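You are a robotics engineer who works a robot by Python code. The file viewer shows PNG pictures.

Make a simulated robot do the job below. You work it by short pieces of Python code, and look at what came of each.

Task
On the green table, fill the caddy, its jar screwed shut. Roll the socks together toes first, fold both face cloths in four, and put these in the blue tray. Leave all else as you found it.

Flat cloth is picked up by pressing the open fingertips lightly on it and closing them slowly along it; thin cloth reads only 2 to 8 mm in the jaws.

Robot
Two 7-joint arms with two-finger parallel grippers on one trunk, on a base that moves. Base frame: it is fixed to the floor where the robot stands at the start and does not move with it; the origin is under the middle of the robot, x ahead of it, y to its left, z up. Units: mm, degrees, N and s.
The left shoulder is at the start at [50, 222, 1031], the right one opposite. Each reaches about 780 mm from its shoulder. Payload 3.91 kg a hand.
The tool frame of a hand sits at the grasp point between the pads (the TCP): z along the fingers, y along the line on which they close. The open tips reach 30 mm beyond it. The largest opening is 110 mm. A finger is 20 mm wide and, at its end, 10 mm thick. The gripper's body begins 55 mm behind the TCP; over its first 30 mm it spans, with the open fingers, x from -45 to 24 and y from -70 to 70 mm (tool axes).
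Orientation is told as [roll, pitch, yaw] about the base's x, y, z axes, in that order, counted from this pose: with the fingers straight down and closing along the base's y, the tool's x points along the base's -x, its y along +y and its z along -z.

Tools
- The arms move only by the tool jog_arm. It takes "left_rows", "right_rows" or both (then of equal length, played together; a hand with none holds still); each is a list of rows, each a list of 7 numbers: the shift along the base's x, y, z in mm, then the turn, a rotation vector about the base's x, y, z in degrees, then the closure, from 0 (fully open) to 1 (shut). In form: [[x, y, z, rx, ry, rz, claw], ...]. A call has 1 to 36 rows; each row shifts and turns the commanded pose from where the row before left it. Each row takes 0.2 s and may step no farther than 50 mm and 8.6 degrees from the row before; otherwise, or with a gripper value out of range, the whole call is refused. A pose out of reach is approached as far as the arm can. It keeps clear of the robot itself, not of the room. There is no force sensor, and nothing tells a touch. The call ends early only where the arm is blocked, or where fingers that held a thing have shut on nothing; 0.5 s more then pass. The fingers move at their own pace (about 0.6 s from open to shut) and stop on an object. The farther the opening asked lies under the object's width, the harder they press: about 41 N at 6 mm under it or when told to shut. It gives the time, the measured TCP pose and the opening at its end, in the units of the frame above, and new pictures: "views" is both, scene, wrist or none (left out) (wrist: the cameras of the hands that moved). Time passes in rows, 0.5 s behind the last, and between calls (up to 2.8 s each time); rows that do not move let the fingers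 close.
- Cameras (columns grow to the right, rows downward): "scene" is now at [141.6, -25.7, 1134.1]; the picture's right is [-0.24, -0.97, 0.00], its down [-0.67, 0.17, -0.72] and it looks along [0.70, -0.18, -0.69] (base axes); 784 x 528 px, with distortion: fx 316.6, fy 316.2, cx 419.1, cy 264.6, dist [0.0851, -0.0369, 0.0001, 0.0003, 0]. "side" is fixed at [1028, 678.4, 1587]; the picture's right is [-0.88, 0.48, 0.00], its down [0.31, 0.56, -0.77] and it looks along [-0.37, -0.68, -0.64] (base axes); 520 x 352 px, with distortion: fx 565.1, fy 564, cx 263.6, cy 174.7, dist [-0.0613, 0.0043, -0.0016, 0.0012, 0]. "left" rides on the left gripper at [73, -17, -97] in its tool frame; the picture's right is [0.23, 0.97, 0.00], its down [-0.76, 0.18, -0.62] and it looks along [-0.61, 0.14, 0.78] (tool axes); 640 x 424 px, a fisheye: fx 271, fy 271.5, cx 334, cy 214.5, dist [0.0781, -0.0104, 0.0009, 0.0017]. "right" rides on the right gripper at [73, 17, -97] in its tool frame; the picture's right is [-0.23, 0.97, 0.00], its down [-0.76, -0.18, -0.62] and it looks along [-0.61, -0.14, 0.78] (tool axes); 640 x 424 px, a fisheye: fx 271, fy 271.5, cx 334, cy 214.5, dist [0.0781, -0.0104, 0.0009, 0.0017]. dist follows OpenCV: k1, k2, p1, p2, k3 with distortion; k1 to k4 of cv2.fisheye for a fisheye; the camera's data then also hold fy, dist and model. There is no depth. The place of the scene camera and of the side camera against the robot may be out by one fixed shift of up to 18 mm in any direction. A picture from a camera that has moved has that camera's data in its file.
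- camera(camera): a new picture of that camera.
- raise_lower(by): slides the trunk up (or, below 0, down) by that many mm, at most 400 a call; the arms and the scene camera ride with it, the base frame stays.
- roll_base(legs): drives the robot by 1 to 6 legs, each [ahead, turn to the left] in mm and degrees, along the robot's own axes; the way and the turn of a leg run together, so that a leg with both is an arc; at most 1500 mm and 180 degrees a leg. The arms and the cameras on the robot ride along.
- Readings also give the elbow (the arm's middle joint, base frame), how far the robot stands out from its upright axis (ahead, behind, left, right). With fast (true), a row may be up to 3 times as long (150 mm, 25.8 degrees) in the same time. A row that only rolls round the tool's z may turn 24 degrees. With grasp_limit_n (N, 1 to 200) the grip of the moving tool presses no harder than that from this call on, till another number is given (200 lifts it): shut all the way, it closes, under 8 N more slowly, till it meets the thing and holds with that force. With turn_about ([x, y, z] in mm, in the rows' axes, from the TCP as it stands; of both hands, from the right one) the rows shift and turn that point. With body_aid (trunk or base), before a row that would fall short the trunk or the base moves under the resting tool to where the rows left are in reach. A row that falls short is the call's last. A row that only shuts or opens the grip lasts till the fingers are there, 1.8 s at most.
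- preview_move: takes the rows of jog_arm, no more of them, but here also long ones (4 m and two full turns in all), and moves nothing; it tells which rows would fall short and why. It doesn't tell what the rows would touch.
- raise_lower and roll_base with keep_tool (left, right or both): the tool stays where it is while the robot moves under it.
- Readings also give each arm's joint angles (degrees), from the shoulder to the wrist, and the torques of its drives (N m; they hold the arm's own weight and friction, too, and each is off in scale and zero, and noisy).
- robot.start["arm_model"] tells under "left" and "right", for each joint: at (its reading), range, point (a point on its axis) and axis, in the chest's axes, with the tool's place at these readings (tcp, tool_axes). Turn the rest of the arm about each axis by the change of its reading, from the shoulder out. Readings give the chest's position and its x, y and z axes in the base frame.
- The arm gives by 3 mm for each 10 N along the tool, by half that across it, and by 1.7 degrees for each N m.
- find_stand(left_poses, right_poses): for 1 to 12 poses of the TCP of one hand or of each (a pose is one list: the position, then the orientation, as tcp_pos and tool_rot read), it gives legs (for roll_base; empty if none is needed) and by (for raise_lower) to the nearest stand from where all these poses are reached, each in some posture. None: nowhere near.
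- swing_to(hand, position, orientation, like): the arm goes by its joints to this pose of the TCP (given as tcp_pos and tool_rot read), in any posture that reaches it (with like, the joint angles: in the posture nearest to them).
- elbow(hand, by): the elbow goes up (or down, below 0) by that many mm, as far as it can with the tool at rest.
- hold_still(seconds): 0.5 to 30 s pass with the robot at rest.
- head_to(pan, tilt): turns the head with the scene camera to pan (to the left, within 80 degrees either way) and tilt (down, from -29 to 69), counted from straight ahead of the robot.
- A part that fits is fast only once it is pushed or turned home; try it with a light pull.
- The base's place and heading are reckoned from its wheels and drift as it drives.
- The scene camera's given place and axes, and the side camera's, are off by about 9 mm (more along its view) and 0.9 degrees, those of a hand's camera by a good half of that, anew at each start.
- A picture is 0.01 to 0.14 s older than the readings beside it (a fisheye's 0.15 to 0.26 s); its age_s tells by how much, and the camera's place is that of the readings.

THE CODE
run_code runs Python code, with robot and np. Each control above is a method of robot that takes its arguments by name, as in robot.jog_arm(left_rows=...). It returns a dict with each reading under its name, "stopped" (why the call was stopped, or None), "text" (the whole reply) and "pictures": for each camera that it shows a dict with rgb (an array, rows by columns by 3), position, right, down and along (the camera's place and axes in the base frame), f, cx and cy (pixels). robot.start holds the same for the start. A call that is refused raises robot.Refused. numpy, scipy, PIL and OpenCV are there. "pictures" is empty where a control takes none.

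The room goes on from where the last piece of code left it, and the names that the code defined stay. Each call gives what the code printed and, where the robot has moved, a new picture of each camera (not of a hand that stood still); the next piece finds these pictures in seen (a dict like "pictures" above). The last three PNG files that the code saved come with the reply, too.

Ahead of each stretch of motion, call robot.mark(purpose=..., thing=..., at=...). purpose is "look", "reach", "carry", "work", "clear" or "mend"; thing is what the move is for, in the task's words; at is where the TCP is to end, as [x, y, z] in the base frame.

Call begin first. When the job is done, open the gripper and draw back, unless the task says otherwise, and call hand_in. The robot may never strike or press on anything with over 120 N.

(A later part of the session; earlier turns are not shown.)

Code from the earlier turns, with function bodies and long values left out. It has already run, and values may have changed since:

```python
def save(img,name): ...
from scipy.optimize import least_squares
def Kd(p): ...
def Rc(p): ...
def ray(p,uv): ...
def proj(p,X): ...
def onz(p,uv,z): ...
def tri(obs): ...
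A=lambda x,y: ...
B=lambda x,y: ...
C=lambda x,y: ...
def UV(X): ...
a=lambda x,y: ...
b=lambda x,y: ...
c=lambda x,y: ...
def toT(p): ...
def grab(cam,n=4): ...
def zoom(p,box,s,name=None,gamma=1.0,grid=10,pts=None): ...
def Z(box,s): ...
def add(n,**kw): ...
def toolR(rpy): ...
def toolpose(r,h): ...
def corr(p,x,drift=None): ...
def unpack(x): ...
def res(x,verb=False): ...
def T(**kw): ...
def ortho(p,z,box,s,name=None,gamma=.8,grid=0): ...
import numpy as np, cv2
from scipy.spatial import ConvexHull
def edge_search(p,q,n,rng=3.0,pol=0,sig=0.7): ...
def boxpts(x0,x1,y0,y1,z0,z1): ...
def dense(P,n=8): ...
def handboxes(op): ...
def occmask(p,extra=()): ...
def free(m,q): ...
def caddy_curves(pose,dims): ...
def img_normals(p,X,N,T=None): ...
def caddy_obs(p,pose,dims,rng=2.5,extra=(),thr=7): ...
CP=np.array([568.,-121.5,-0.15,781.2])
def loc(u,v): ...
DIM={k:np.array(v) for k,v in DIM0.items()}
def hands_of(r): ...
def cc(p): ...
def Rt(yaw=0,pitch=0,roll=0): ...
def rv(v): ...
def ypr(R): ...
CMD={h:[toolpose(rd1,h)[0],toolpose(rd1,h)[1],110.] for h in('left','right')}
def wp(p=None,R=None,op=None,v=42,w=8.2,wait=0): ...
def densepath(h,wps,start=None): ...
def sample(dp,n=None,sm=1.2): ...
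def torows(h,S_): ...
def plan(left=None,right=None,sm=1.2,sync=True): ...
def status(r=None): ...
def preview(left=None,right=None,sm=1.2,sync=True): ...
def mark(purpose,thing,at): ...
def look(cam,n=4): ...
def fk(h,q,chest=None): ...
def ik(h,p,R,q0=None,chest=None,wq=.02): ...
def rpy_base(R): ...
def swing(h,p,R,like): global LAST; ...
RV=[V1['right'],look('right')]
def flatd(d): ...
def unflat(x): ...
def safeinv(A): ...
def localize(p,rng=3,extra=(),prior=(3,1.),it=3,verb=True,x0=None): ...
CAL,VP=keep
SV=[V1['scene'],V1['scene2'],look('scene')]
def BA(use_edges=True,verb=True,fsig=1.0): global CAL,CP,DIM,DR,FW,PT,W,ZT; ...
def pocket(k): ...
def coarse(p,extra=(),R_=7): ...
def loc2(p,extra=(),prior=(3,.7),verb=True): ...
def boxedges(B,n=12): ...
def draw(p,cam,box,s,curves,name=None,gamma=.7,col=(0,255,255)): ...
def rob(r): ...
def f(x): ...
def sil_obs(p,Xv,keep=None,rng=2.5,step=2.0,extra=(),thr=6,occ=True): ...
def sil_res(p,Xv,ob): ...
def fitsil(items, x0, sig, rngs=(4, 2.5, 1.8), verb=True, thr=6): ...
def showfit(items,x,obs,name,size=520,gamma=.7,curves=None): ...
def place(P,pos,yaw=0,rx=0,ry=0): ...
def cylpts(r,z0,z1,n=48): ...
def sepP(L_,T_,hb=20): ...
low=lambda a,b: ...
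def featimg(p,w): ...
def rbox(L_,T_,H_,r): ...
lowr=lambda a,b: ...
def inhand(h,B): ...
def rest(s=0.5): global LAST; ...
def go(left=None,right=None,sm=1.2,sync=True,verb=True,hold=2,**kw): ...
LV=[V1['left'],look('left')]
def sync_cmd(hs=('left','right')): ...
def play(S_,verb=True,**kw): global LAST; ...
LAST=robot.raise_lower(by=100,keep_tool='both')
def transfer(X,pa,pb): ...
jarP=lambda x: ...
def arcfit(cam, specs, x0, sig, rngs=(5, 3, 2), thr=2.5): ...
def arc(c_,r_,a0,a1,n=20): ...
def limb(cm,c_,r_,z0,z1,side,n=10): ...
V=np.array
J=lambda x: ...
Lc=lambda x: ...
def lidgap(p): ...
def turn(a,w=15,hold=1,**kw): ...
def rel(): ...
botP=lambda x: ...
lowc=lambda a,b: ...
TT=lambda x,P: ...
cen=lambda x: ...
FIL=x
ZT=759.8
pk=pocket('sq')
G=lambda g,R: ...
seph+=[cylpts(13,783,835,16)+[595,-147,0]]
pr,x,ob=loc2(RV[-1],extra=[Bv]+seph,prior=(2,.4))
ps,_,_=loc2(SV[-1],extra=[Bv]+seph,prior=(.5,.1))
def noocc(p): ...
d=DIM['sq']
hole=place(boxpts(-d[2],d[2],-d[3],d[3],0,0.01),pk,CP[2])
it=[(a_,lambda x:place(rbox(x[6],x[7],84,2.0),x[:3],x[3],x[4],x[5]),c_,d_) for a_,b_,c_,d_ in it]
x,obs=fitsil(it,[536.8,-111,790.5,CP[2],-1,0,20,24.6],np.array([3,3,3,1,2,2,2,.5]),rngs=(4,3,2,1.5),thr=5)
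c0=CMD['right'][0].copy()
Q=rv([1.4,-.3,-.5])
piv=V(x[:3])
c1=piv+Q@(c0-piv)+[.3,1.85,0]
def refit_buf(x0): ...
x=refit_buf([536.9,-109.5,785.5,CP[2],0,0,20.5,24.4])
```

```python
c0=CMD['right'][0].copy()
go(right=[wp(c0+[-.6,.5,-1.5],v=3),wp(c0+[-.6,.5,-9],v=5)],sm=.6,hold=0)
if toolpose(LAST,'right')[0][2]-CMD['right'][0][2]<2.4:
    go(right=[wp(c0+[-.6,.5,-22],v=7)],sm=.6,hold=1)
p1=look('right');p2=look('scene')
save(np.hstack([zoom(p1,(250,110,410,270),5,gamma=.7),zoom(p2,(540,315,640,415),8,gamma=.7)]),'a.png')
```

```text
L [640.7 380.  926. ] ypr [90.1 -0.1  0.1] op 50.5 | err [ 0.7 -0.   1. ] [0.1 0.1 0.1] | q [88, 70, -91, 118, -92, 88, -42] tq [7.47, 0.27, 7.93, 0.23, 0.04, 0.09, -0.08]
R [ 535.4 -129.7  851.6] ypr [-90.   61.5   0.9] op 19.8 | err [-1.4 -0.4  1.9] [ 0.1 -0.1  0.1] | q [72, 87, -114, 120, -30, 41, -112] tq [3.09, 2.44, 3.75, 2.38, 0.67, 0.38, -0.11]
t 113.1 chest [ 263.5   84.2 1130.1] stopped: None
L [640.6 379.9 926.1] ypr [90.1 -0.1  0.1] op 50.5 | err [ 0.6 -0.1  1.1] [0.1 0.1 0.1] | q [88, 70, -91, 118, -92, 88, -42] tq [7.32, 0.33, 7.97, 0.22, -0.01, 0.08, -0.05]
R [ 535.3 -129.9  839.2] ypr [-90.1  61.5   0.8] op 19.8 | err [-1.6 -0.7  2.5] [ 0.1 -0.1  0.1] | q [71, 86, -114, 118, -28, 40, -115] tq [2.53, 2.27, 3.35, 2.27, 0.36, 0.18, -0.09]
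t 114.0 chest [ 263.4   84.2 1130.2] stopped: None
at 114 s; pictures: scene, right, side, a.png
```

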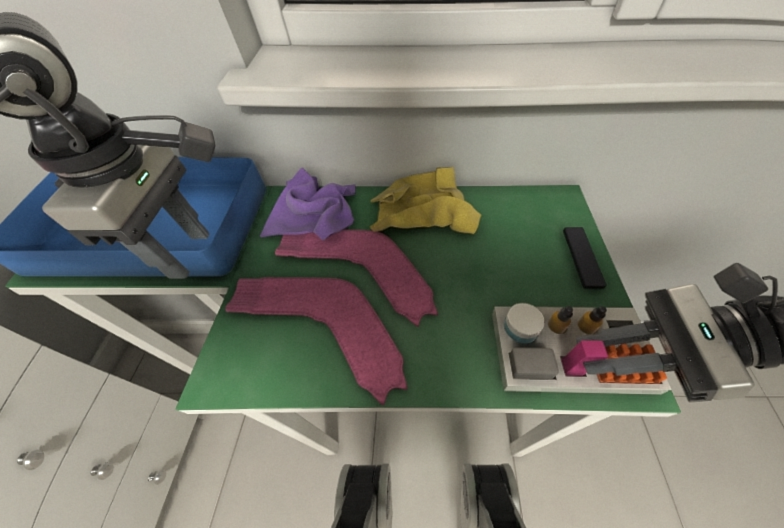

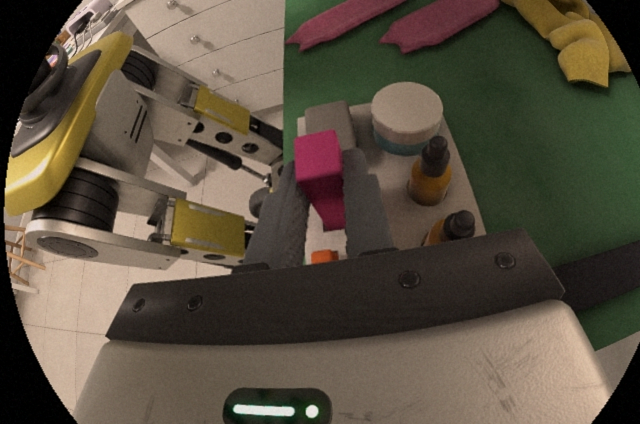

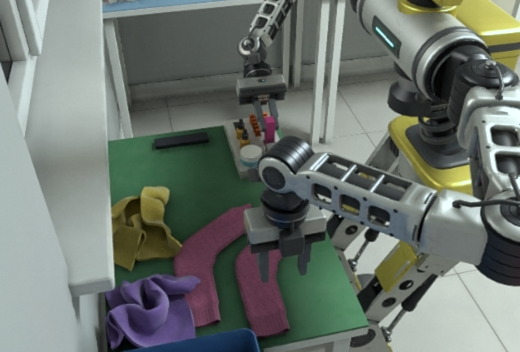

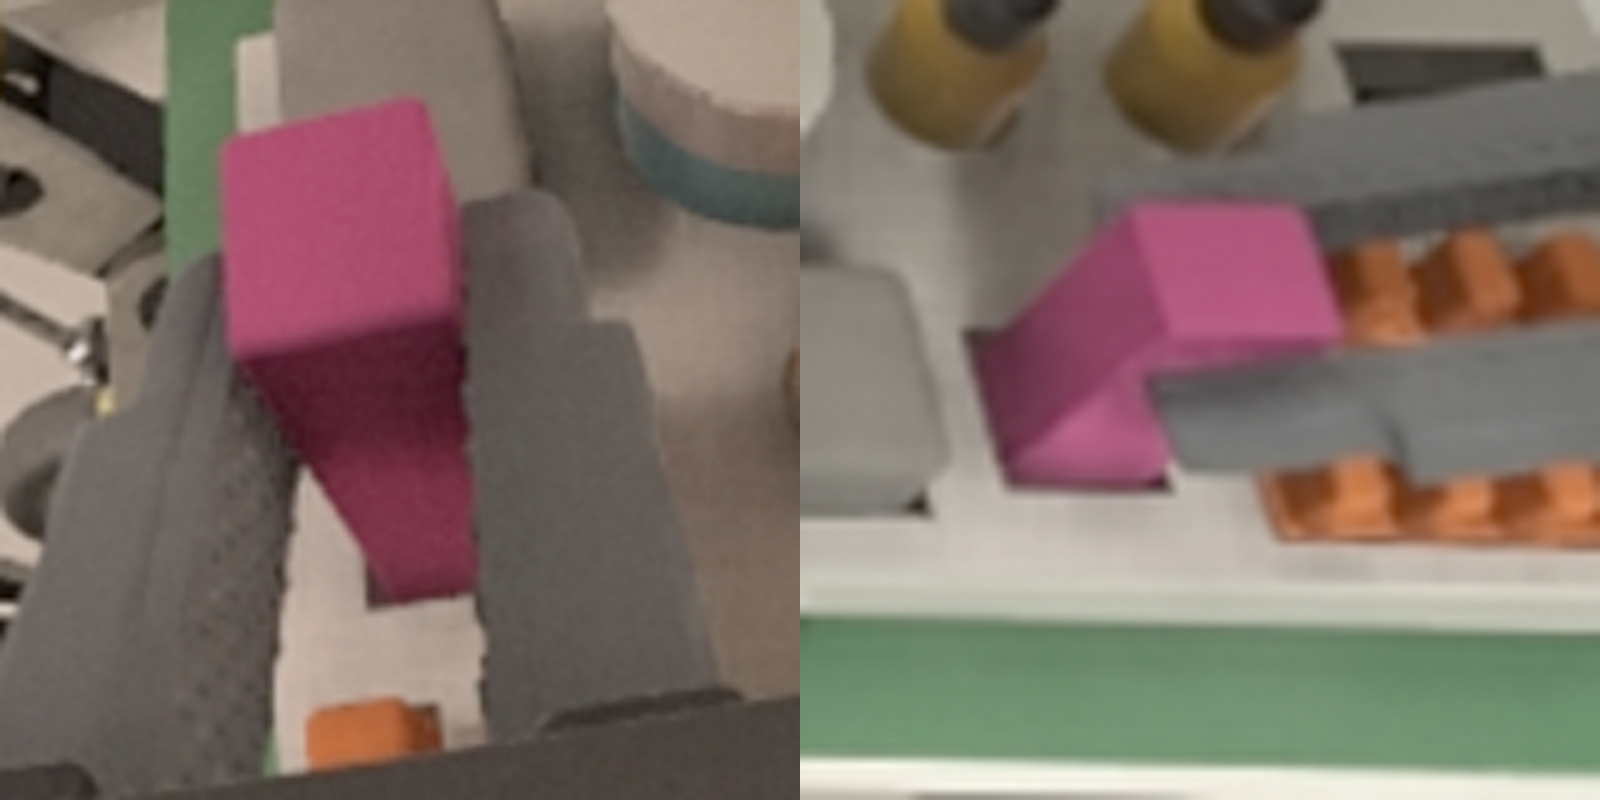

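```python
pk=pocket('file');print(pk)
def chain(h,poses,q=None):
    q=np.array(LAST[h+'_joint angles']) if q is None else q
    for p_,R_ in poses:
        q,e=ik(h,V(p_),R_,q0=q);pts=fk(h,q)[2];print(np.round(p_),q.round(0),round(e,1),'elbow',pts[3].round(0),'wrist',pts[5].round(0))
Gf=lambda g,R,d: V(g)-d*R[:,2]
for a in(45,35):
    RG=Rt(180+FIL[2],a);RF=Rt(180+CP[2],a-90);d=26
    gpt=V([FIL[0]-8,FIL[1],ZT+10])
    poses=[(Gf(gpt+[0,0,60],RG,d),RG),(Gf(gpt,RG,d),RG),(Gf(gpt+[0,0,90],Rt(180,0),d),Rt(180,0)),(Gf(pk+[0,0,85],RF,d),RF),(Gf(pk+[0,0,53],RF,d),RF)]
    print(a);chain('right',poses)
    c0=CMD['right'][0]
    preview(right=[wp(c0-40*CMD['right'][1][:,2]+[0,0,25])]+[wp(p_,R_) for p_,R_ in poses])
```

```text
[ 597.06 -193.37  783.65]
45
[ 710. -190.  848.] [  78.   70. -110.  125.   18.  -54.  -93.] 0.0 elbow [ 431. -410. 1099.] wrist [ 576. -189.  983.]
[ 710. -190.  788.] [  70.   65. -111.  118.    7.  -51.  -85.] 0.0 elbow [ 447. -399. 1073.] wrist [ 576. -189.  923.]
[ 728. -190.  886.] [  82.   54.  -89.   96.   85.  -85. -138.] 0.0 elbow [ 502. -368. 1104.] wrist [ 728. -190. 1076.]
[ 615. -194.  887.] [  78.   50.  -93.   87.  111. -113. -139.] 0.0 elbow [ 517. -352. 1087.] wrist [ 750. -194. 1021.]
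[ 615. -194.  855.] [  75.   48.  -95.   84.  109. -109. -141.] 0.0 elbow [ 520. -347. 1074.] wrist [ 750. -194.  989.]
27 rows: right hand would fall short: row 15, 27 (row 15: joint 1, 2 at its end (1 is at the shoulder); short by 8.0 mm and 2.0 degrees; another posture of the arm reaches the last pose; with body_aid the robot looks for a place from which the rows are in reach)
35
[ 713. -190.  851.] [  89.   67. -115.  122.   38.  -54. -103.] 0.0 elbow [ 448. -404. 1119.] wrist [ 604. -189. 1007.]
[ 713. -190.  791.] [  80.   63. -116.  115.   27.  -49.  -96.] 0.0 elbow [ 463. -394. 1094.] wrist [ 604. -189.  947.]
[ 728. -190.  886.] [  89.   54.  -99.   96.   89.  -80. -138.] 0.0 elbow [ 505. -367. 1125.] wrist [ 728. -190. 1076.]
[ 618. -194.  884.] [  86.   43. -110.   77.  123. -113. -146.] 0.0 elbow [ 544. -327. 1106.] wrist [ 774. -195.  993.]
[ 618. -194.  852.] [  82.   41. -111.   73.  121. -110. -148.] 0.0 elbow [ 548. -319. 1091.] wrist [ 774. -195.  961.]
27 rows: every row is in reach
at 114 s; pictures: scene, side
```

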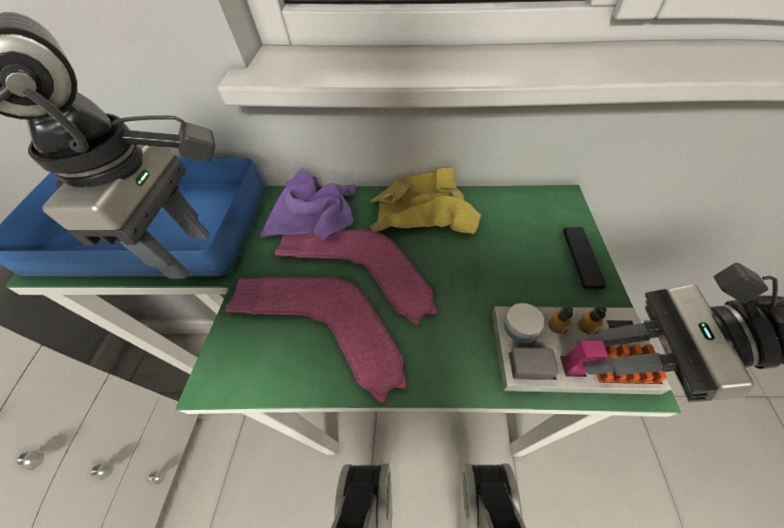

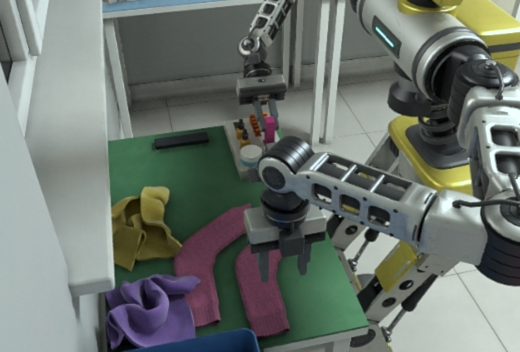

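```python
for a in(45,40,35):
    RG=Rt(180+FIL[2],a);RF=Rt(180+CP[2],a-90);d=26
    gpt=V([FIL[0]-8,FIL[1],ZT+10])
    poses=[([640,-195,900],Rt(-130,15)),([690,-192,890],Rt(-175,20)),(Gf(gpt+[0,0,40],RG,d),RG),(Gf(gpt,RG,d),RG),(Gf(gpt+[0,0,50],RG,d),RG),(Gf(gpt+[0,0,100],Rt(180,0),d),Rt(180,0)),(Gf(pk+[0,0,85],RF,d),RF),(Gf(pk+[0,0,53],RF,d),RF)]
    print(a);chain('right',poses,q=V([90,70,-115,120,-80,60,10.]))
    c0=CMD['right'][0]
    r=preview(right=[wp(c0-40*CMD['right'][1][:,2]+[0,0,25])]+[wp(p_,R_) for p_,R_ in poses])
print({k:v for k,v in r.items() if k!='pictures'})
```

```text
45
[ 640 -195  900] [  99.   77. -110.  124.  -93.   65.   -4.] 0.0 elbow [ 399. -424. 1137.] wrist [ 608. -233. 1084.]
[ 690 -192  890] [  94.   69. -108.  121. -112.   65.   53.] 0.0 elbow [ 439. -409. 1133.] wrist [ 625. -198. 1069.]
[ 710. -190.  828.] [  17.   62.  -42.  123. -162.   60.   60.] 1.5 elbow [ 374. -394.  989.] wrist [ 577. -190.  964.]
[ 710. -190.  788.] [  -0.   45.  -20.  117. -162.   59.   38.] 9.0 elbow [ 332. -345.  916.] wrist [ 581. -199.  928.]
[ 710. -190.  838.] [   3.   48.  -20.  124. -162.   67.   42.] 0.0 elbow [ 343. -354.  926.] wrist [ 576. -189.  972.]
[ 728. -190.  896.] [  47.   41.  -35.   97. -121.  113.   33.] 0.0 elbow [ 494. -324.  983.] wrist [ 728. -190. 1086.]
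[ 615. -194.  887.] [ 78.  50. -92.  87. -69. 113.  41.] 0.0 elbow [ 516. -352. 1085.] wrist [ 750. -194. 1021.]
[ 615. -194.  855.] [ 75.  48. -94.  84. -71. 110.  39.] 0.0 elbow [ 519. -347. 1072.] wrist [ 750. -194.  989.]
33 rows: right hand would fall short: row 19 (row 19: joint 5 at its end (1 is at the shoulder); short by 15.0 mm and 1.0 degrees; another posture of the arm reaches the last pose; with body_aid the robot looks for a place from which the rows are in reach)
40
[ 640 -195  900] [  99.   77. -110.  124.  -93.   65.   -4.] 0.0 elbow [ 399. -424. 1137.] wrist [ 608. -233. 1084.]
[ 690 -192  890] [  94.   69. -108.  121. -112.   65.   53.] 0.0 elbow [ 439. -409. 1133.] wrist [ 625. -198. 1069.]
[ 712. -190.  830.] [  76.   68. -108.  122. -156.   54.   82.] 0.0 elbow [ 439. -406. 1093.] wrist [ 589. -189.  975.]
[ 712. -190.  790.] [  64.   65. -101.  117. -162.   52.   83.] 0.1 elbow [ 440. -400. 1064.] wrist [ 589. -189.  935.]
[ 712. -190.  840.] [  70.   69.  -98.  123. -153.   56.   78.] 0.0 elbow [ 430. -409. 1084.] wrist [ 589. -189.  985.]
[ 728. -190.  896.] [ 80.  55. -85.  97. -96.  88.  42.] 0.0 elbow [ 501. -368. 1100.] wrist [ 728. -190. 1086.]
[ 617. -194.  885.] [  82.   47. -101.   82.  -63.  113.   38.] 0.0 elbow [ 530. -341. 1096.] wrist [ 762. -194. 1008.]
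[ 617. -194.  853.] [  79.   45. -102.   79.  -66.  110.   36.] 0.0 elbow [ 533. -334. 1082.] wrist [ 762. -194.  976.]
32 rows: every row is in reach
35
[ 640 -195  900] [  99.   77. -110.  124.  -93.   65.   -4.] 0.0 elbow [ 399. -424. 1137.] wrist [ 608. -233. 1084.]
[ 690 -192  890] [  94.   69. -108.  121. -112.   65.   53.] 0.0 elbow [ 439. -409. 1133.] wrist [ 625. -198. 1069.]
[ 713. -190.  831.] [  79.   67. -108.  120. -146.   54.   77.] 0.0 elbow [ 447. -403. 1099.] wrist [ 604. -189.  987.]
[ 713. -190.  791.] [  74.   64. -109.  115. -152.   51.   81.] 0.0 elbow [ 456. -396. 1083.] wrist [ 604. -189.  947.]
[ 713. -190.  841.] [  80.   67. -107.  121. -144.   55.   75.] 0.0 elbow [ 444. -405. 1102.] wrist [ 604. -189.  997.]
[ 728. -190.  896.] [ 88.  55. -95.  97. -92.  83.  42.] 0.0 elbow [ 504. -368. 1120.] wrist [ 728. -190. 1086.]
[ 618. -194.  884.] [  86.   43. -110.   77.  -57.  113.   34.] 0.0 elbow [ 544. -327. 1106.] wrist [ 774. -195.  993.]
[ 618. -194.  852.] [  82.   41. -111.   73.  -59.  110.   32.] 0.0 elbow [ 548. -319. 1091.] wrist [ 774. -195.  961.]
32 rows: every row is in reach
{'stopped': None, 'text': 'every row is in reach', 'every row is in reach': ''}
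at 114 s; pictures: scene, side
```

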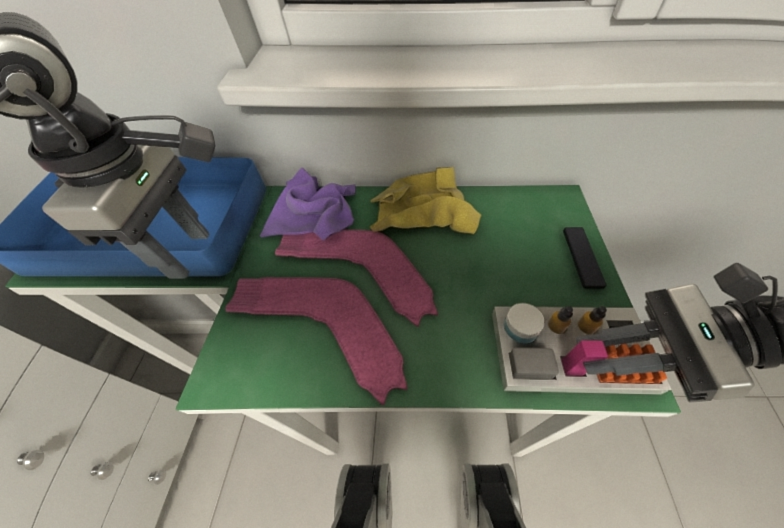

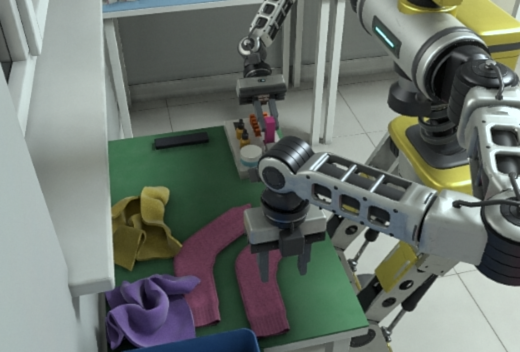

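```python
a=38;RG=Rt(180+FIL[2],a);RF=Rt(180+CP[2],a-90);d=26
gpt=V([FIL[0]-8,FIL[1],ZT+9.8]);gF=Gf(gpt,RG,d)+[1,.8,0]
mark('clear','buffer block',[640,-195,900])
go(right=[wp(op=35)],sm=.01,hold=0,verb=False)
c0=CMD['right'][0].copy()
Rw=[wp(c0-32*CMD['right'][1][:,2]+[0,0,22],v=22),wp([625,-195,905],Rt(-125,22),45),wp([690,-192,880],Rt(-172,24),50),wp(gF+[0,0,40],RG),wp(gF+[0,0,24],v=15)]
r=preview(right=Rw+[wp(gF)])
if 'every row' in r['text']:
    mark('reach','file',gF)
    go(right=Rw)
    RV.append(look('right'));SV.append(look('scene'))
    FEAT=(.5,-1,.3)
    it=[(cc(RV[-1]),lambda x:place(rbox(x[3],x[4],x[5],x[6]),[x[0],x[1],x[7]],x[2]),None,())]
    x,obs=fitsil(it,[736.3,-190.2,-.4,130,33.7,11.7,3,ZT],np.array([5,5,5,.7,.5,.5,1,1]),rngs=(4,2.5,2),thr=3);showfit(it,x,obs,'b.png',700);FX=x
```

```text
19 rows: every row is in reach
L [640.7 380.  926. ] ypr [90.1 -0.1  0.1] op 50.5 | err [ 0.7 -0.   1. ] [0.1 0.1 0.1] | q [88, 70, -91, 118, -92, 88, -42] tq [7.31, 0.43, 7.74, 0.17, 0.03, 0.13, -0.06]
R [ 711.7 -190.6  815.1] ypr [179.6  37.8   0. ] op 49.8 | err [-1.6 -1.3  1. ] [0.  0.2 0. ] | q [68, 67, -100, 119, -154, 54, 78] tq [7.84, 2.86, 4.97, 2.55, -0.37, -0.08, -0.11]
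t 119.0 chest [ 263.5   84.2 1131.4] stopped: None
fit [ 736.54 -189.56   -0.4   130.     34.14   11.82    3.34  760.2 ] 
 sd [0.71 0.13 0.07 0.7  0.25 0.49 0.46 0.92] [(158, 0.33)]
at 119 s; pictures: scene, right, side, b.png
```

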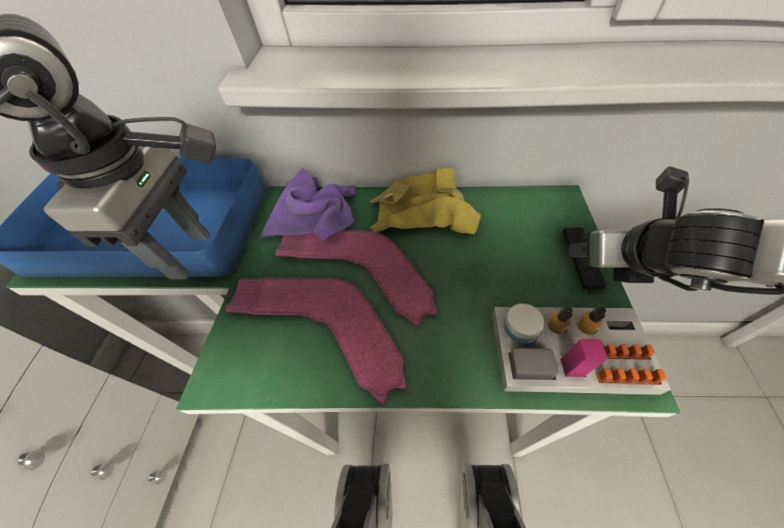

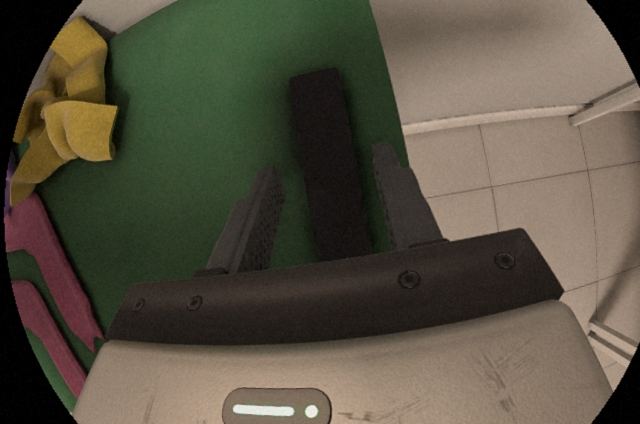

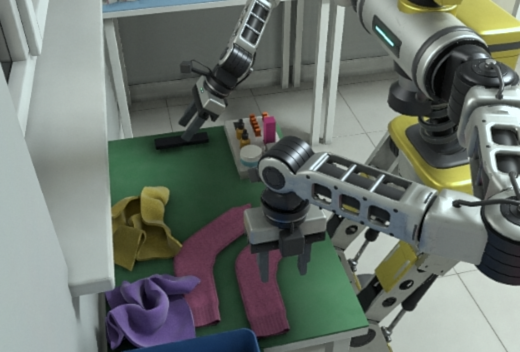

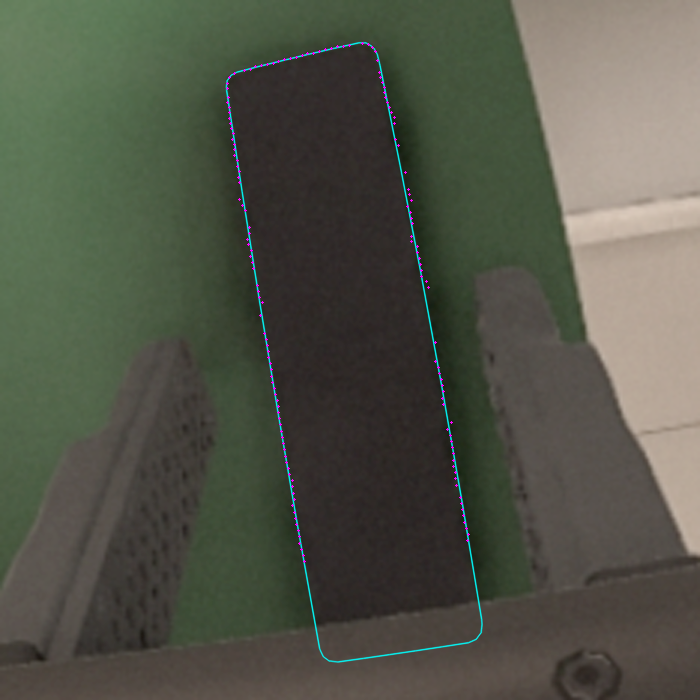

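```python
gF=gF+[0,1.0,0]
go(right=[wp(gF,v=10)],hold=0,verb=False,grasp_limit_n=22)
go(right=[wp(op=0)],sm=.01,hold=1)
pg=cc(look('right'))
t,R=toolpose(LAST,'right');endt=R.T@(V([FX[0]+65,t[1],760.1+5.8])-t);print(endt)
Ft=lambda e,R: V(e)-R@endt+[1.2,1.0,-1.0]
Rm=Rt(180,-5)
Rw=[wp(gF+[0,0,40],v=20),wp(Gf([690,-192,868],Rm,d),Rm),wp(Ft(pk+[10,0,24],RF),RF),wp(Ft(pk+[0,0,14],RF),v=15),wp(Ft(pk+[0,0,5],RF),v=10)]
r=preview(right=Rw+[wp(Ft(pk-[0,0,20],RF))])
if 'every row' in r['text']:
    mark('carry','file',Ft(pk-[0,0,20],RF))
    go(right=Rw)
    RV.append(look('right'));SV.append(look('scene'))
    t,R=toolpose(LAST,'right');e_=t+R@endt;print(e_,pk)
    seph+=[boxpts(522,552,-124,-95,783,850)]
    fb=place(boxpts(-5.8,5.8,-17,17,0,130),e_);d_=DIM['file'];hole=place(boxpts(-d_[2],d_[2],-d_[3],d_[3],0,0.01),pk,CP[2])
    save(np.hstack([draw(RV[-1],cc(RV[-1]),(240,30,420,230),4,boxedges(fb)+boxedges(hole)),draw(SV[-1],cc(SV[-1]),(590,250,700,350),8,boxedges(fb)+boxedges(hole))]),'a.png')
```

```text
L [640.7 379.9 926. ] ypr [90.1 -0.1  0.1] op 50.5 | err [ 0.7 -0.1  1. ] [0.1 0.1 0.1] | q [88, 70, -91, 118, -92, 88, -42] tq [7.35, 0.51, 7.76, 0.26, -0.01, 0.1, -0.05]
R [ 712.2 -189.5  791.9] ypr [179.6  37.9   0. ] op 33.1 | err [-1.1 -1.2  1.8] [0.  0.1 0. ] | q [67, 65, -103, 116, -158, 52, 82] tq [7.42, 2.85, 4.92, 2.48, -0.49, -0.05, -0.06]
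t 121.5 chest [ 263.5   84.2 1130.6] stopped: None
[54.53 -0.62 75.4 ]
17 rows: every row is in reach
L [640.6 379.9 926. ] ypr [90.1 -0.1  0.1] op 50.5 | err [ 0.6 -0.1  1. ] [0.1 0.1 0.1] | q [88, 70, -91, 118, -92, 88, -42] tq [7.54, 0.35, 8.01, 0.39, 0.03, 0.1, -0.05]
R [ 622.4 -194.2  878.9] ypr [179.9 -51.9  -0.2] op 33.1 | err [-1.7 -1.   1.9] [ 0.1 -0.1  0.2] | q [89, 43, -115, 78, -57, 109, 33] tq [11.32, 0.72, 4.75, 0.49, 0.36, 0.67, -0.06]
t 125.4 chest [ 263.4   84.2 1130.5] stopped: None
[ 596.71 -193.28  789.47] [ 597.06 -193.37  783.65]
at 125 s; pictures: scene, right, side, a.png
```

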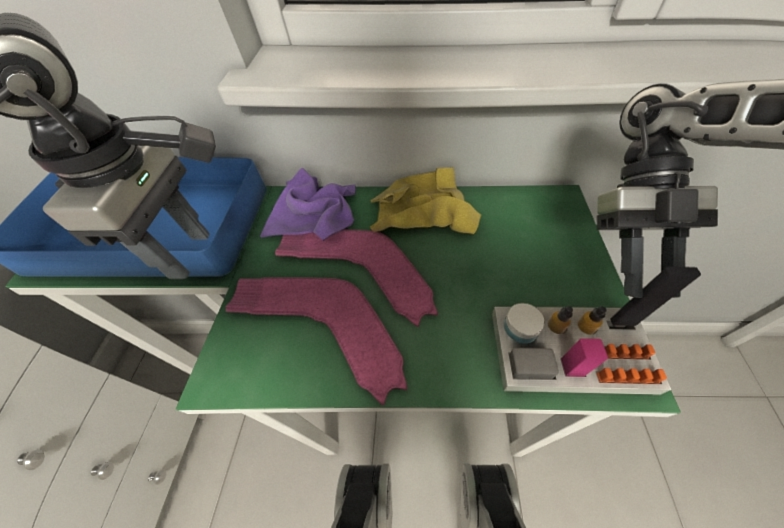

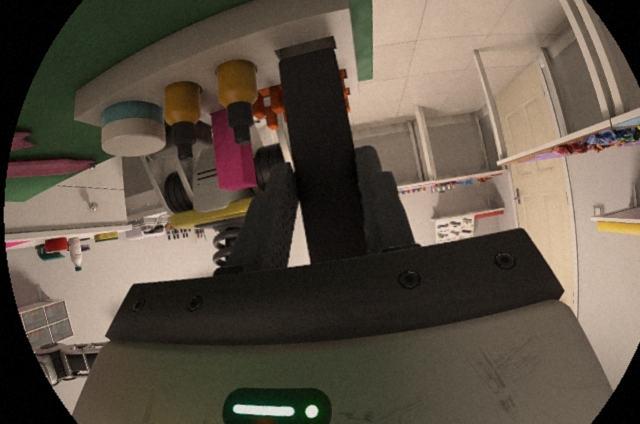

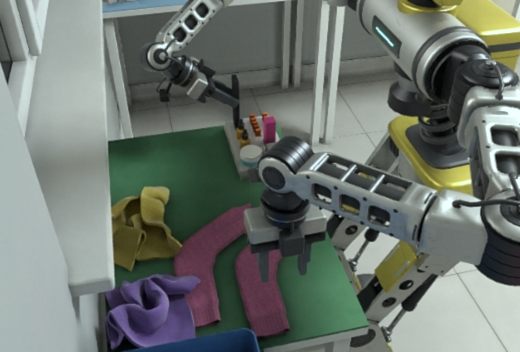

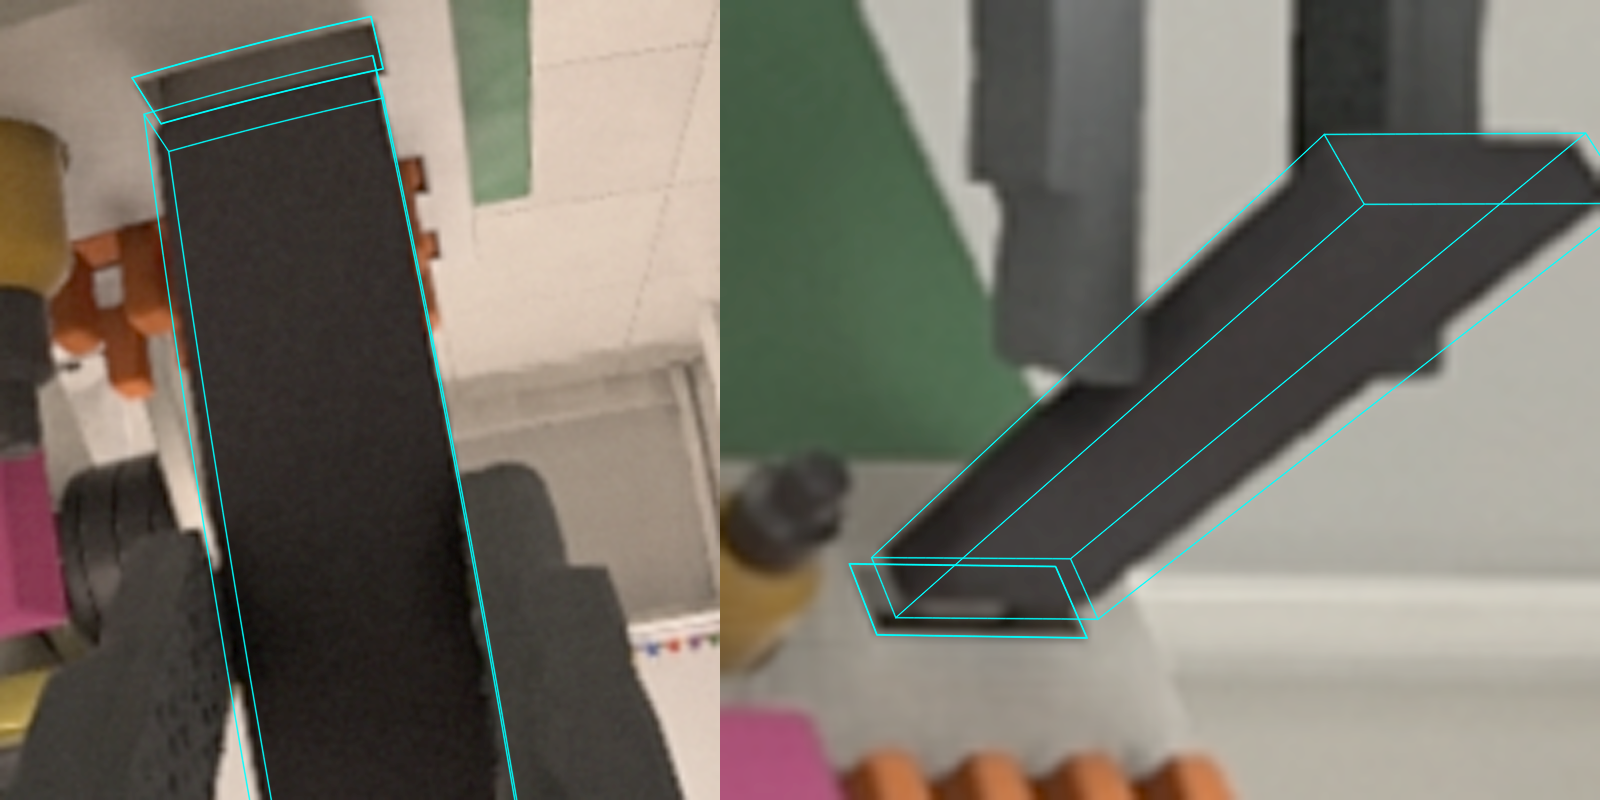

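```python
def refit_file(x0):
    global FEAT
    t,R,op=RV[-1]['hands']['right'];fb=[t+dense(bb,3)@R.T for bb in handboxes(33.5)]
    Bv=place(rbox(12,34,130,3),x0[:3]+V([0,0,4]))
    X,N,tag=caddy_curves(CP,DIM)
    pr,_,ob=localize(RV[-1],extra=[Bv]+seph,prior=(1.5,.2),rng=3);ps,_,_=localize(noocc(SV[-1]),extra=[Bv]+seph+fb,prior=(.3,.05))
    pd=look('side');pd,_,_=localize(noocc(pd),extra=[Bv]+seph+fb,prior=(1,.05),x0=VP['D0'])
    fn=lambda x:place(rbox(x[6],x[7],130,x[8]),x[:3],x[3],x[4],x[5]);FEAT=(-.33,-.33,-.33)
    body=[t+dense(boxpts(-20,26,-80,80,-70,-54),8)@R.T]
    it=[(noocc(pr),fn,None,fb+body),(noocc(ps),fn,None,fb),(noocc(pd),fn,None,fb)]
    x,obs=fitsil(it,x0,np.array([3,3,3,1,2,2,.5,.3,.7]),rngs=(3,2,1.5),thr=4);showfit(it,x,obs,'a.png',640,curves=boxedges(hole))
    save(np.hstack([draw(RV[-1],pr,(260,15,360,95),8,boxedges(hole)+[fn(x)[ConvexHull(proj(pr,fn(x))).vertices]]),draw(SV[-1],ps,(600,300,650,340),16,boxedges(hole)+[fn(x)[ConvexHull(proj(ps,fn(x))).vertices]])]),'b.png')
    return x
x=refit_file(V([597,-193.3,790,CP[2],0,0,11.5,33.5,3]));print(pk)
```

```text
right n 64 rms 0.14 [ 0.38 -0.92 -0.33  0.02 -0.   -0.47]
scene n 25 rms 0.09 [-0.03 -0.01 -0.    0.01 -0.    0.05]
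side n 3 rms 0.16 [ 0.03  0.28  0.03 -0.02  0.   -0.  ]
fit [ 598.18 -193.25  789.31   -1.27    0.52   -0.08   11.58   33.66    3.64] 
 sd [0.17 0.08 0.15 0.51 0.09 0.16 0.3  0.1  0.23] [(120, 0.17), (70, 0.13), (32, 0.45)]
[ 597.06 -193.37  783.65]
at 125 s; pictures: a.png, b.png
```

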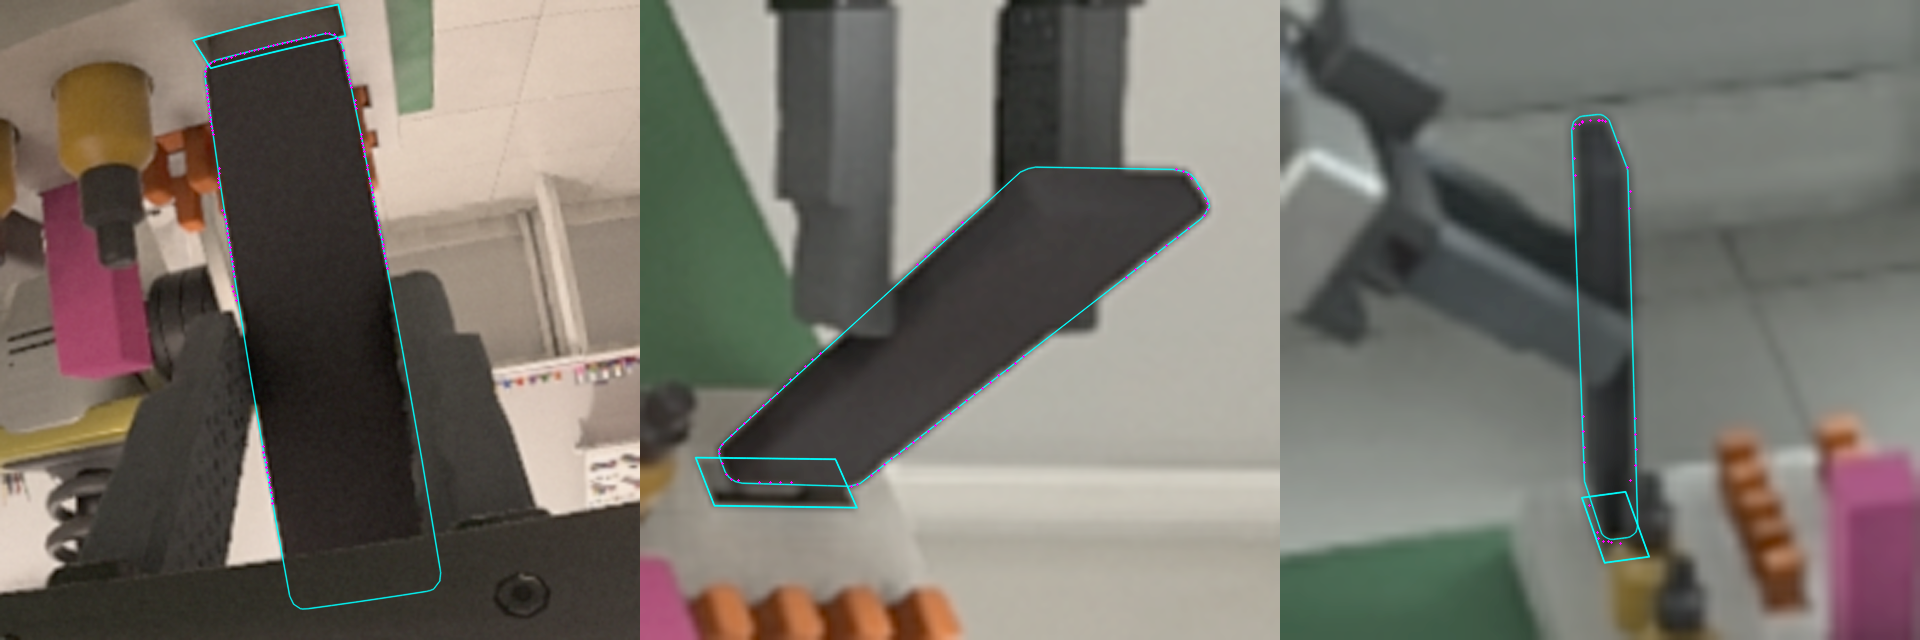

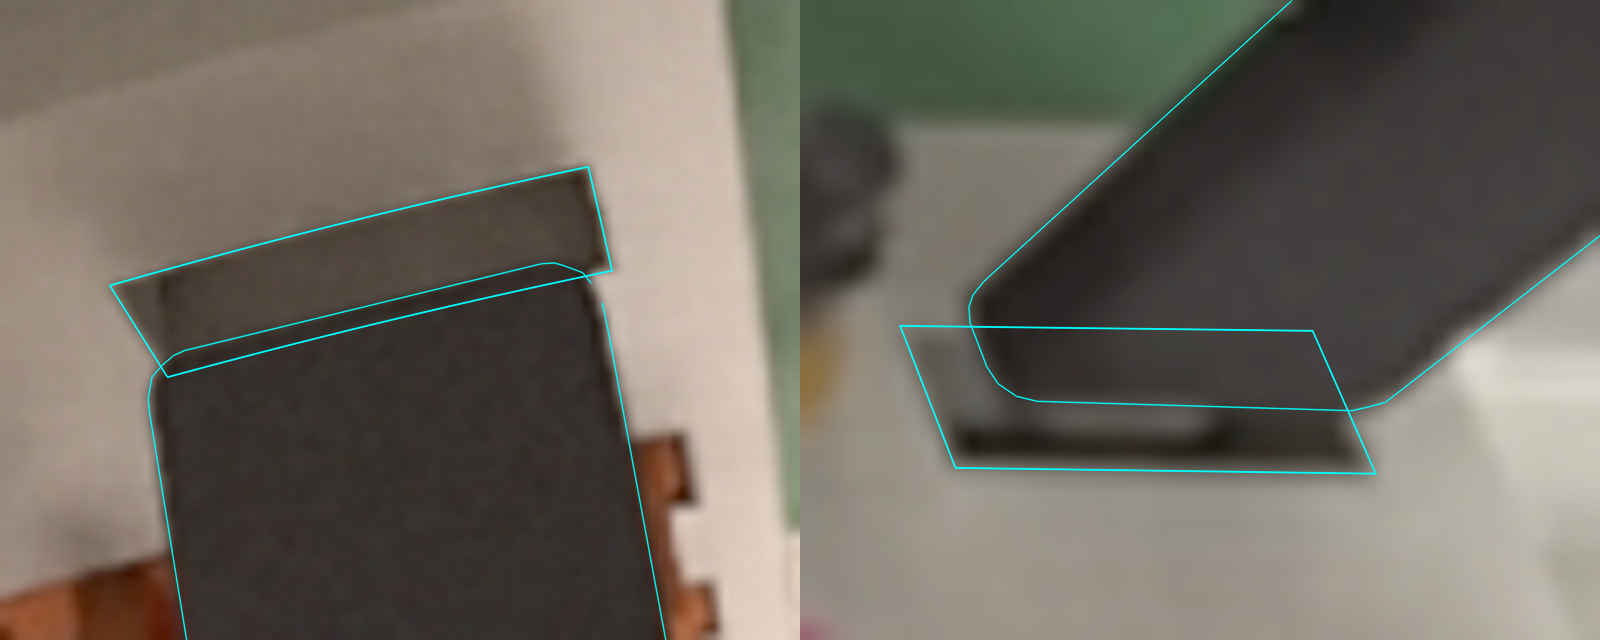

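```python
c0=CMD['right'][0].copy();Q=rv([-.4,0,.4]);piv=V(x[:3])
c1=piv+Q@(c0-piv)+[-.85,-.1,0]
e0=toolpose(LAST,'right')[0][2]-c0[2]
go(right=[wp(c1-[0,0,3],Q@CMD['right'][1],v=3,w=2),wp(c1-[0,0,12],v=5)],sm=.6,hold=0)
if toolpose(LAST,'right')[0][2]-CMD['right'][0][2]<e0+.7:
    go(right=[wp(c1-[0,0,25.3],v=7)],sm=.6,hold=1)
p1=look('right');p2=look('scene')
save(np.hstack([zoom(p1,(240,20,400,180),5,gamma=.7),zoom(p2,(590,260,690,360),8,gamma=.7)]),'a.png')
```

```text
L [640.7 380.  926. ] ypr [90.1 -0.1  0.1] op 50.5 | err [ 0.7 -0.   1. ] [0.1 0.1 0.1] | q [88, 70, -91, 118, -92, 88, -42] tq [7.32, 0.63, 7.91, 0.26, 0.03, 0.08, -0.09]
R [ 621.4 -193.3  867.4] ypr [179.8 -51.9   0.6] op 33.1 | err [-1.8 -0.8  2.4] [ 0.  -0.1  0.3] | q [88, 42, -115, 77, -58, 108, 32] tq [11.22, 0.32, 4.25, 0.1, 0.36, 0.64, -0.06]
t 126.5 chest [ 263.5   84.2 1130.5] stopped: None
L [640.7 379.9 926. ] ypr [90.1 -0.1  0.1] op 50.5 | err [ 0.7 -0.1  1. ] [0.1 0.1 0.1] | q [88, 70, -91, 118, -92, 88, -42] tq [7.27, 0.29, 7.92, 0.24, 0.03, 0.09, -0.05]
R [ 621.5 -193.5  853.9] ypr [179.7 -52.    0.6] op 33.1 | err [-1.8 -1.   2.2] [0.  0.  0.2] | q [86, 41, -115, 76, -59, 107, 31] tq [11.76, 0.2, 4.15, 0.28, 0.35, 0.65, -0.08]
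t 127.4 chest [ 263.5   84.2 1130.5] stopped: None
at 127 s; pictures: scene, right, side, a.png
```

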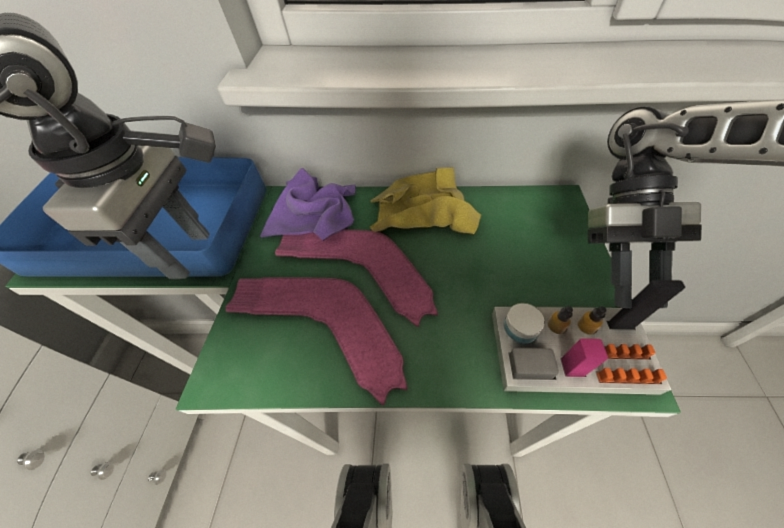

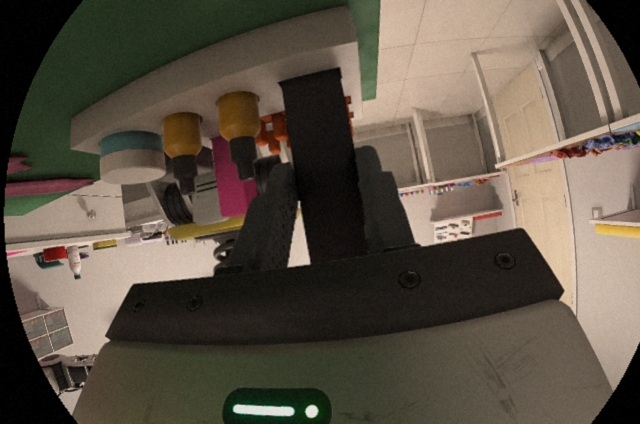

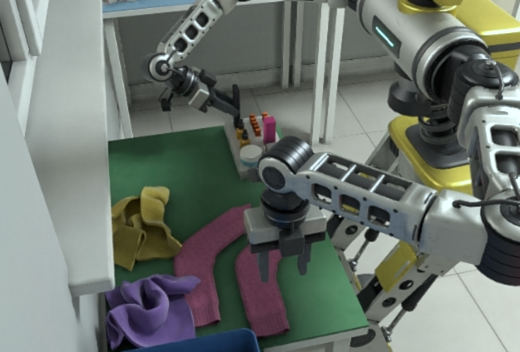

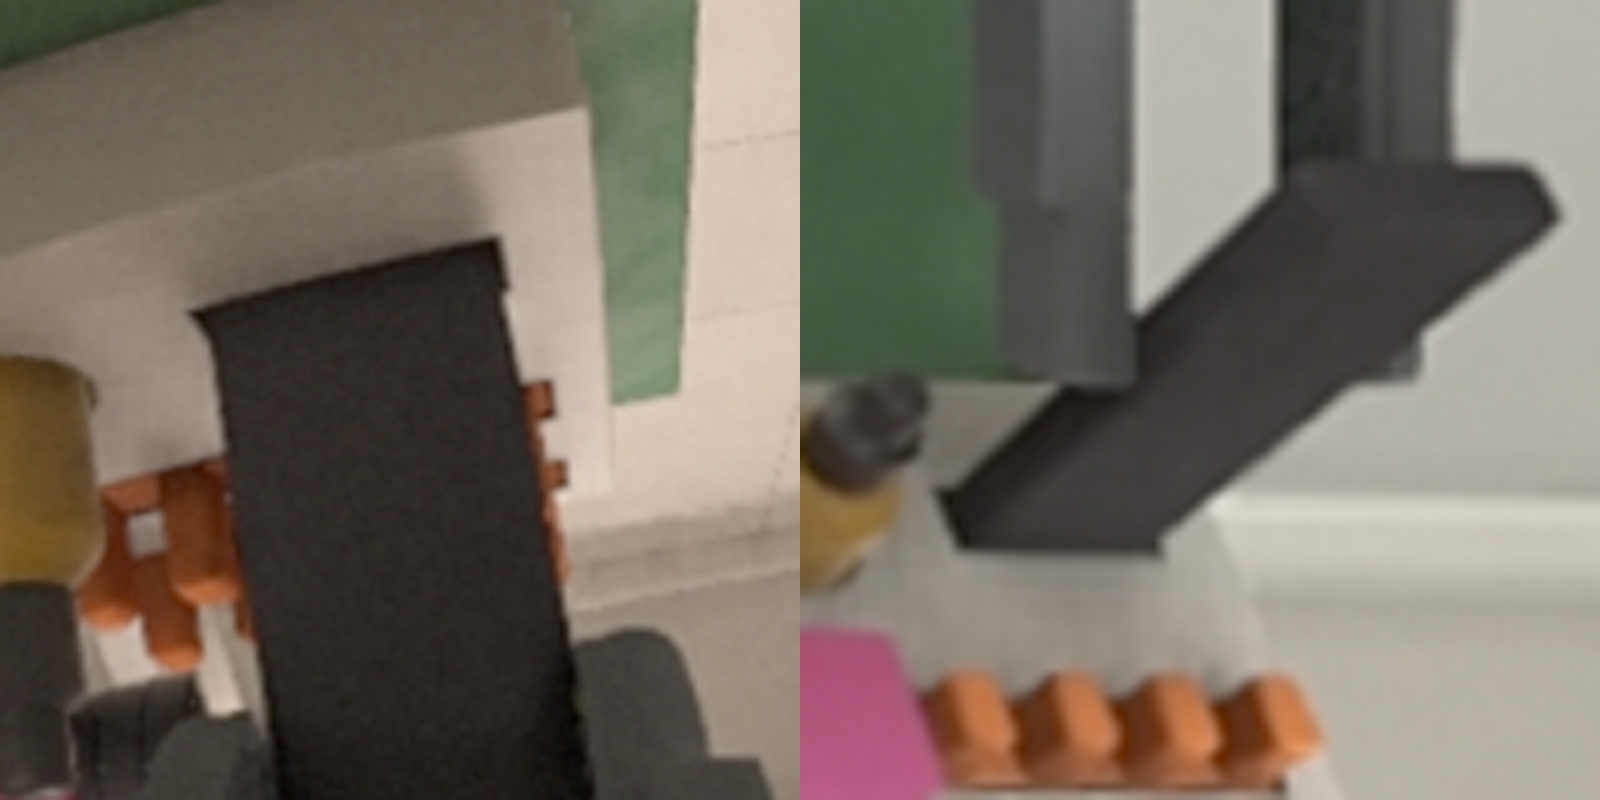

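```python
mark('clear','file',[700,-150,915])
go(right=[wp(op=46)],sm=.01,hold=0,verb=False)
ZT=760.0
ortho(cc(SV[-1]),765,(480,860,40,430),3.5,'a.png',grid=20)
l2v=cc(LV[-6]) 
for i,p in enumerate(LV): print(i,p['hands']['left'][0].round(0))
# winding posture candidates for the right arm (wrist straight)
def findwind(h,tcp,az,el,q0):
    d=V([np.cos(np.radians(az))*np.cos(np.radians(el)),np.sin(np.radians(az))*np.cos(np.radians(el)),np.sin(np.radians(el))])
    def f(y):
        t,R,pts=fk(h,np.r_[y,0,0,0]);return np.r_[(t-tcp)*[.3,.3,1],300*(R[:,2]-d)]
    s=least_squares(f,q0);t,R,pts=fk(h,np.r_[s.x,0,0,0]);print(s.x.round(1),t.round(0),R[:,2].round(2),'x',R[:,0].round(2),'elbow',pts[3].round(0));return s.x
for tcp,az in(([620,200,1100],80),([650,170,1100],70),([680,130,1080],60)): findwind('right',V(tcp),az,0,[90,30,-90,100])
chain('left',[([535,140,790],Rt(121)),([600,180,1000],Rt(180)),([640,190,1155],Rt(255))],q=V([88,20,-100,110,-90,80,0.]))
```

```text
0 [ 701.  198. 1019.]
1 [610. 470. 940.]
2 [557. 339. 869.]
3 [557. 334. 851.]
4 [537. -55. 843.]
5 [673. 153. 907.]
6 [689.  42. 904.]
7 [689.  42. 904.]
8 [689.  42. 904.]
9 [717. 278. 865.]
10 [716. 277. 814.]
11 [716. 277. 814.]
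12 [ 596. -100.  844.]
13 [640. 380. 926.]
[ 83.2  35.5 -88.7 116.6] [ 660.  176. 1100.] [0.15 0.99 0.  ] x [ 0.98 -0.15 -0.11] elbow [ 567. -294. 1101.]
[ 82.   43.5 -87.  115.5] [ 709.  121. 1099.] [0.31 0.95 0.  ] x [ 0.95 -0.31 -0.11] elbow [ 542. -328. 1100.]
[ 73.9  52.  -81.3 115.2] [ 745.   56. 1078.] [0.46 0.89 0.01] x [ 0.87 -0.45 -0.18] elbow [ 507. -360. 1078.]
[535 140 790] [  73.   25. -107.  123. -116.   79.   43.] 0.0 elbow [ 576.  418. 1045.] wrist [535. 140. 980.]
[ 600  180 1000] [ 98.  36. -86. 122. -80.  94.  86.] 0.0 elbow [ 563.  465. 1168.] wrist [ 600.  180. 1190.]
[ 640  190 1155] [121.  32. -87. 100. -60. 104. 147.] 0.0 elbow [ 538.  448. 1266.] wrist [ 640.  190. 1345.]
at 128 s; pictures: scene, right, side, a.png
```

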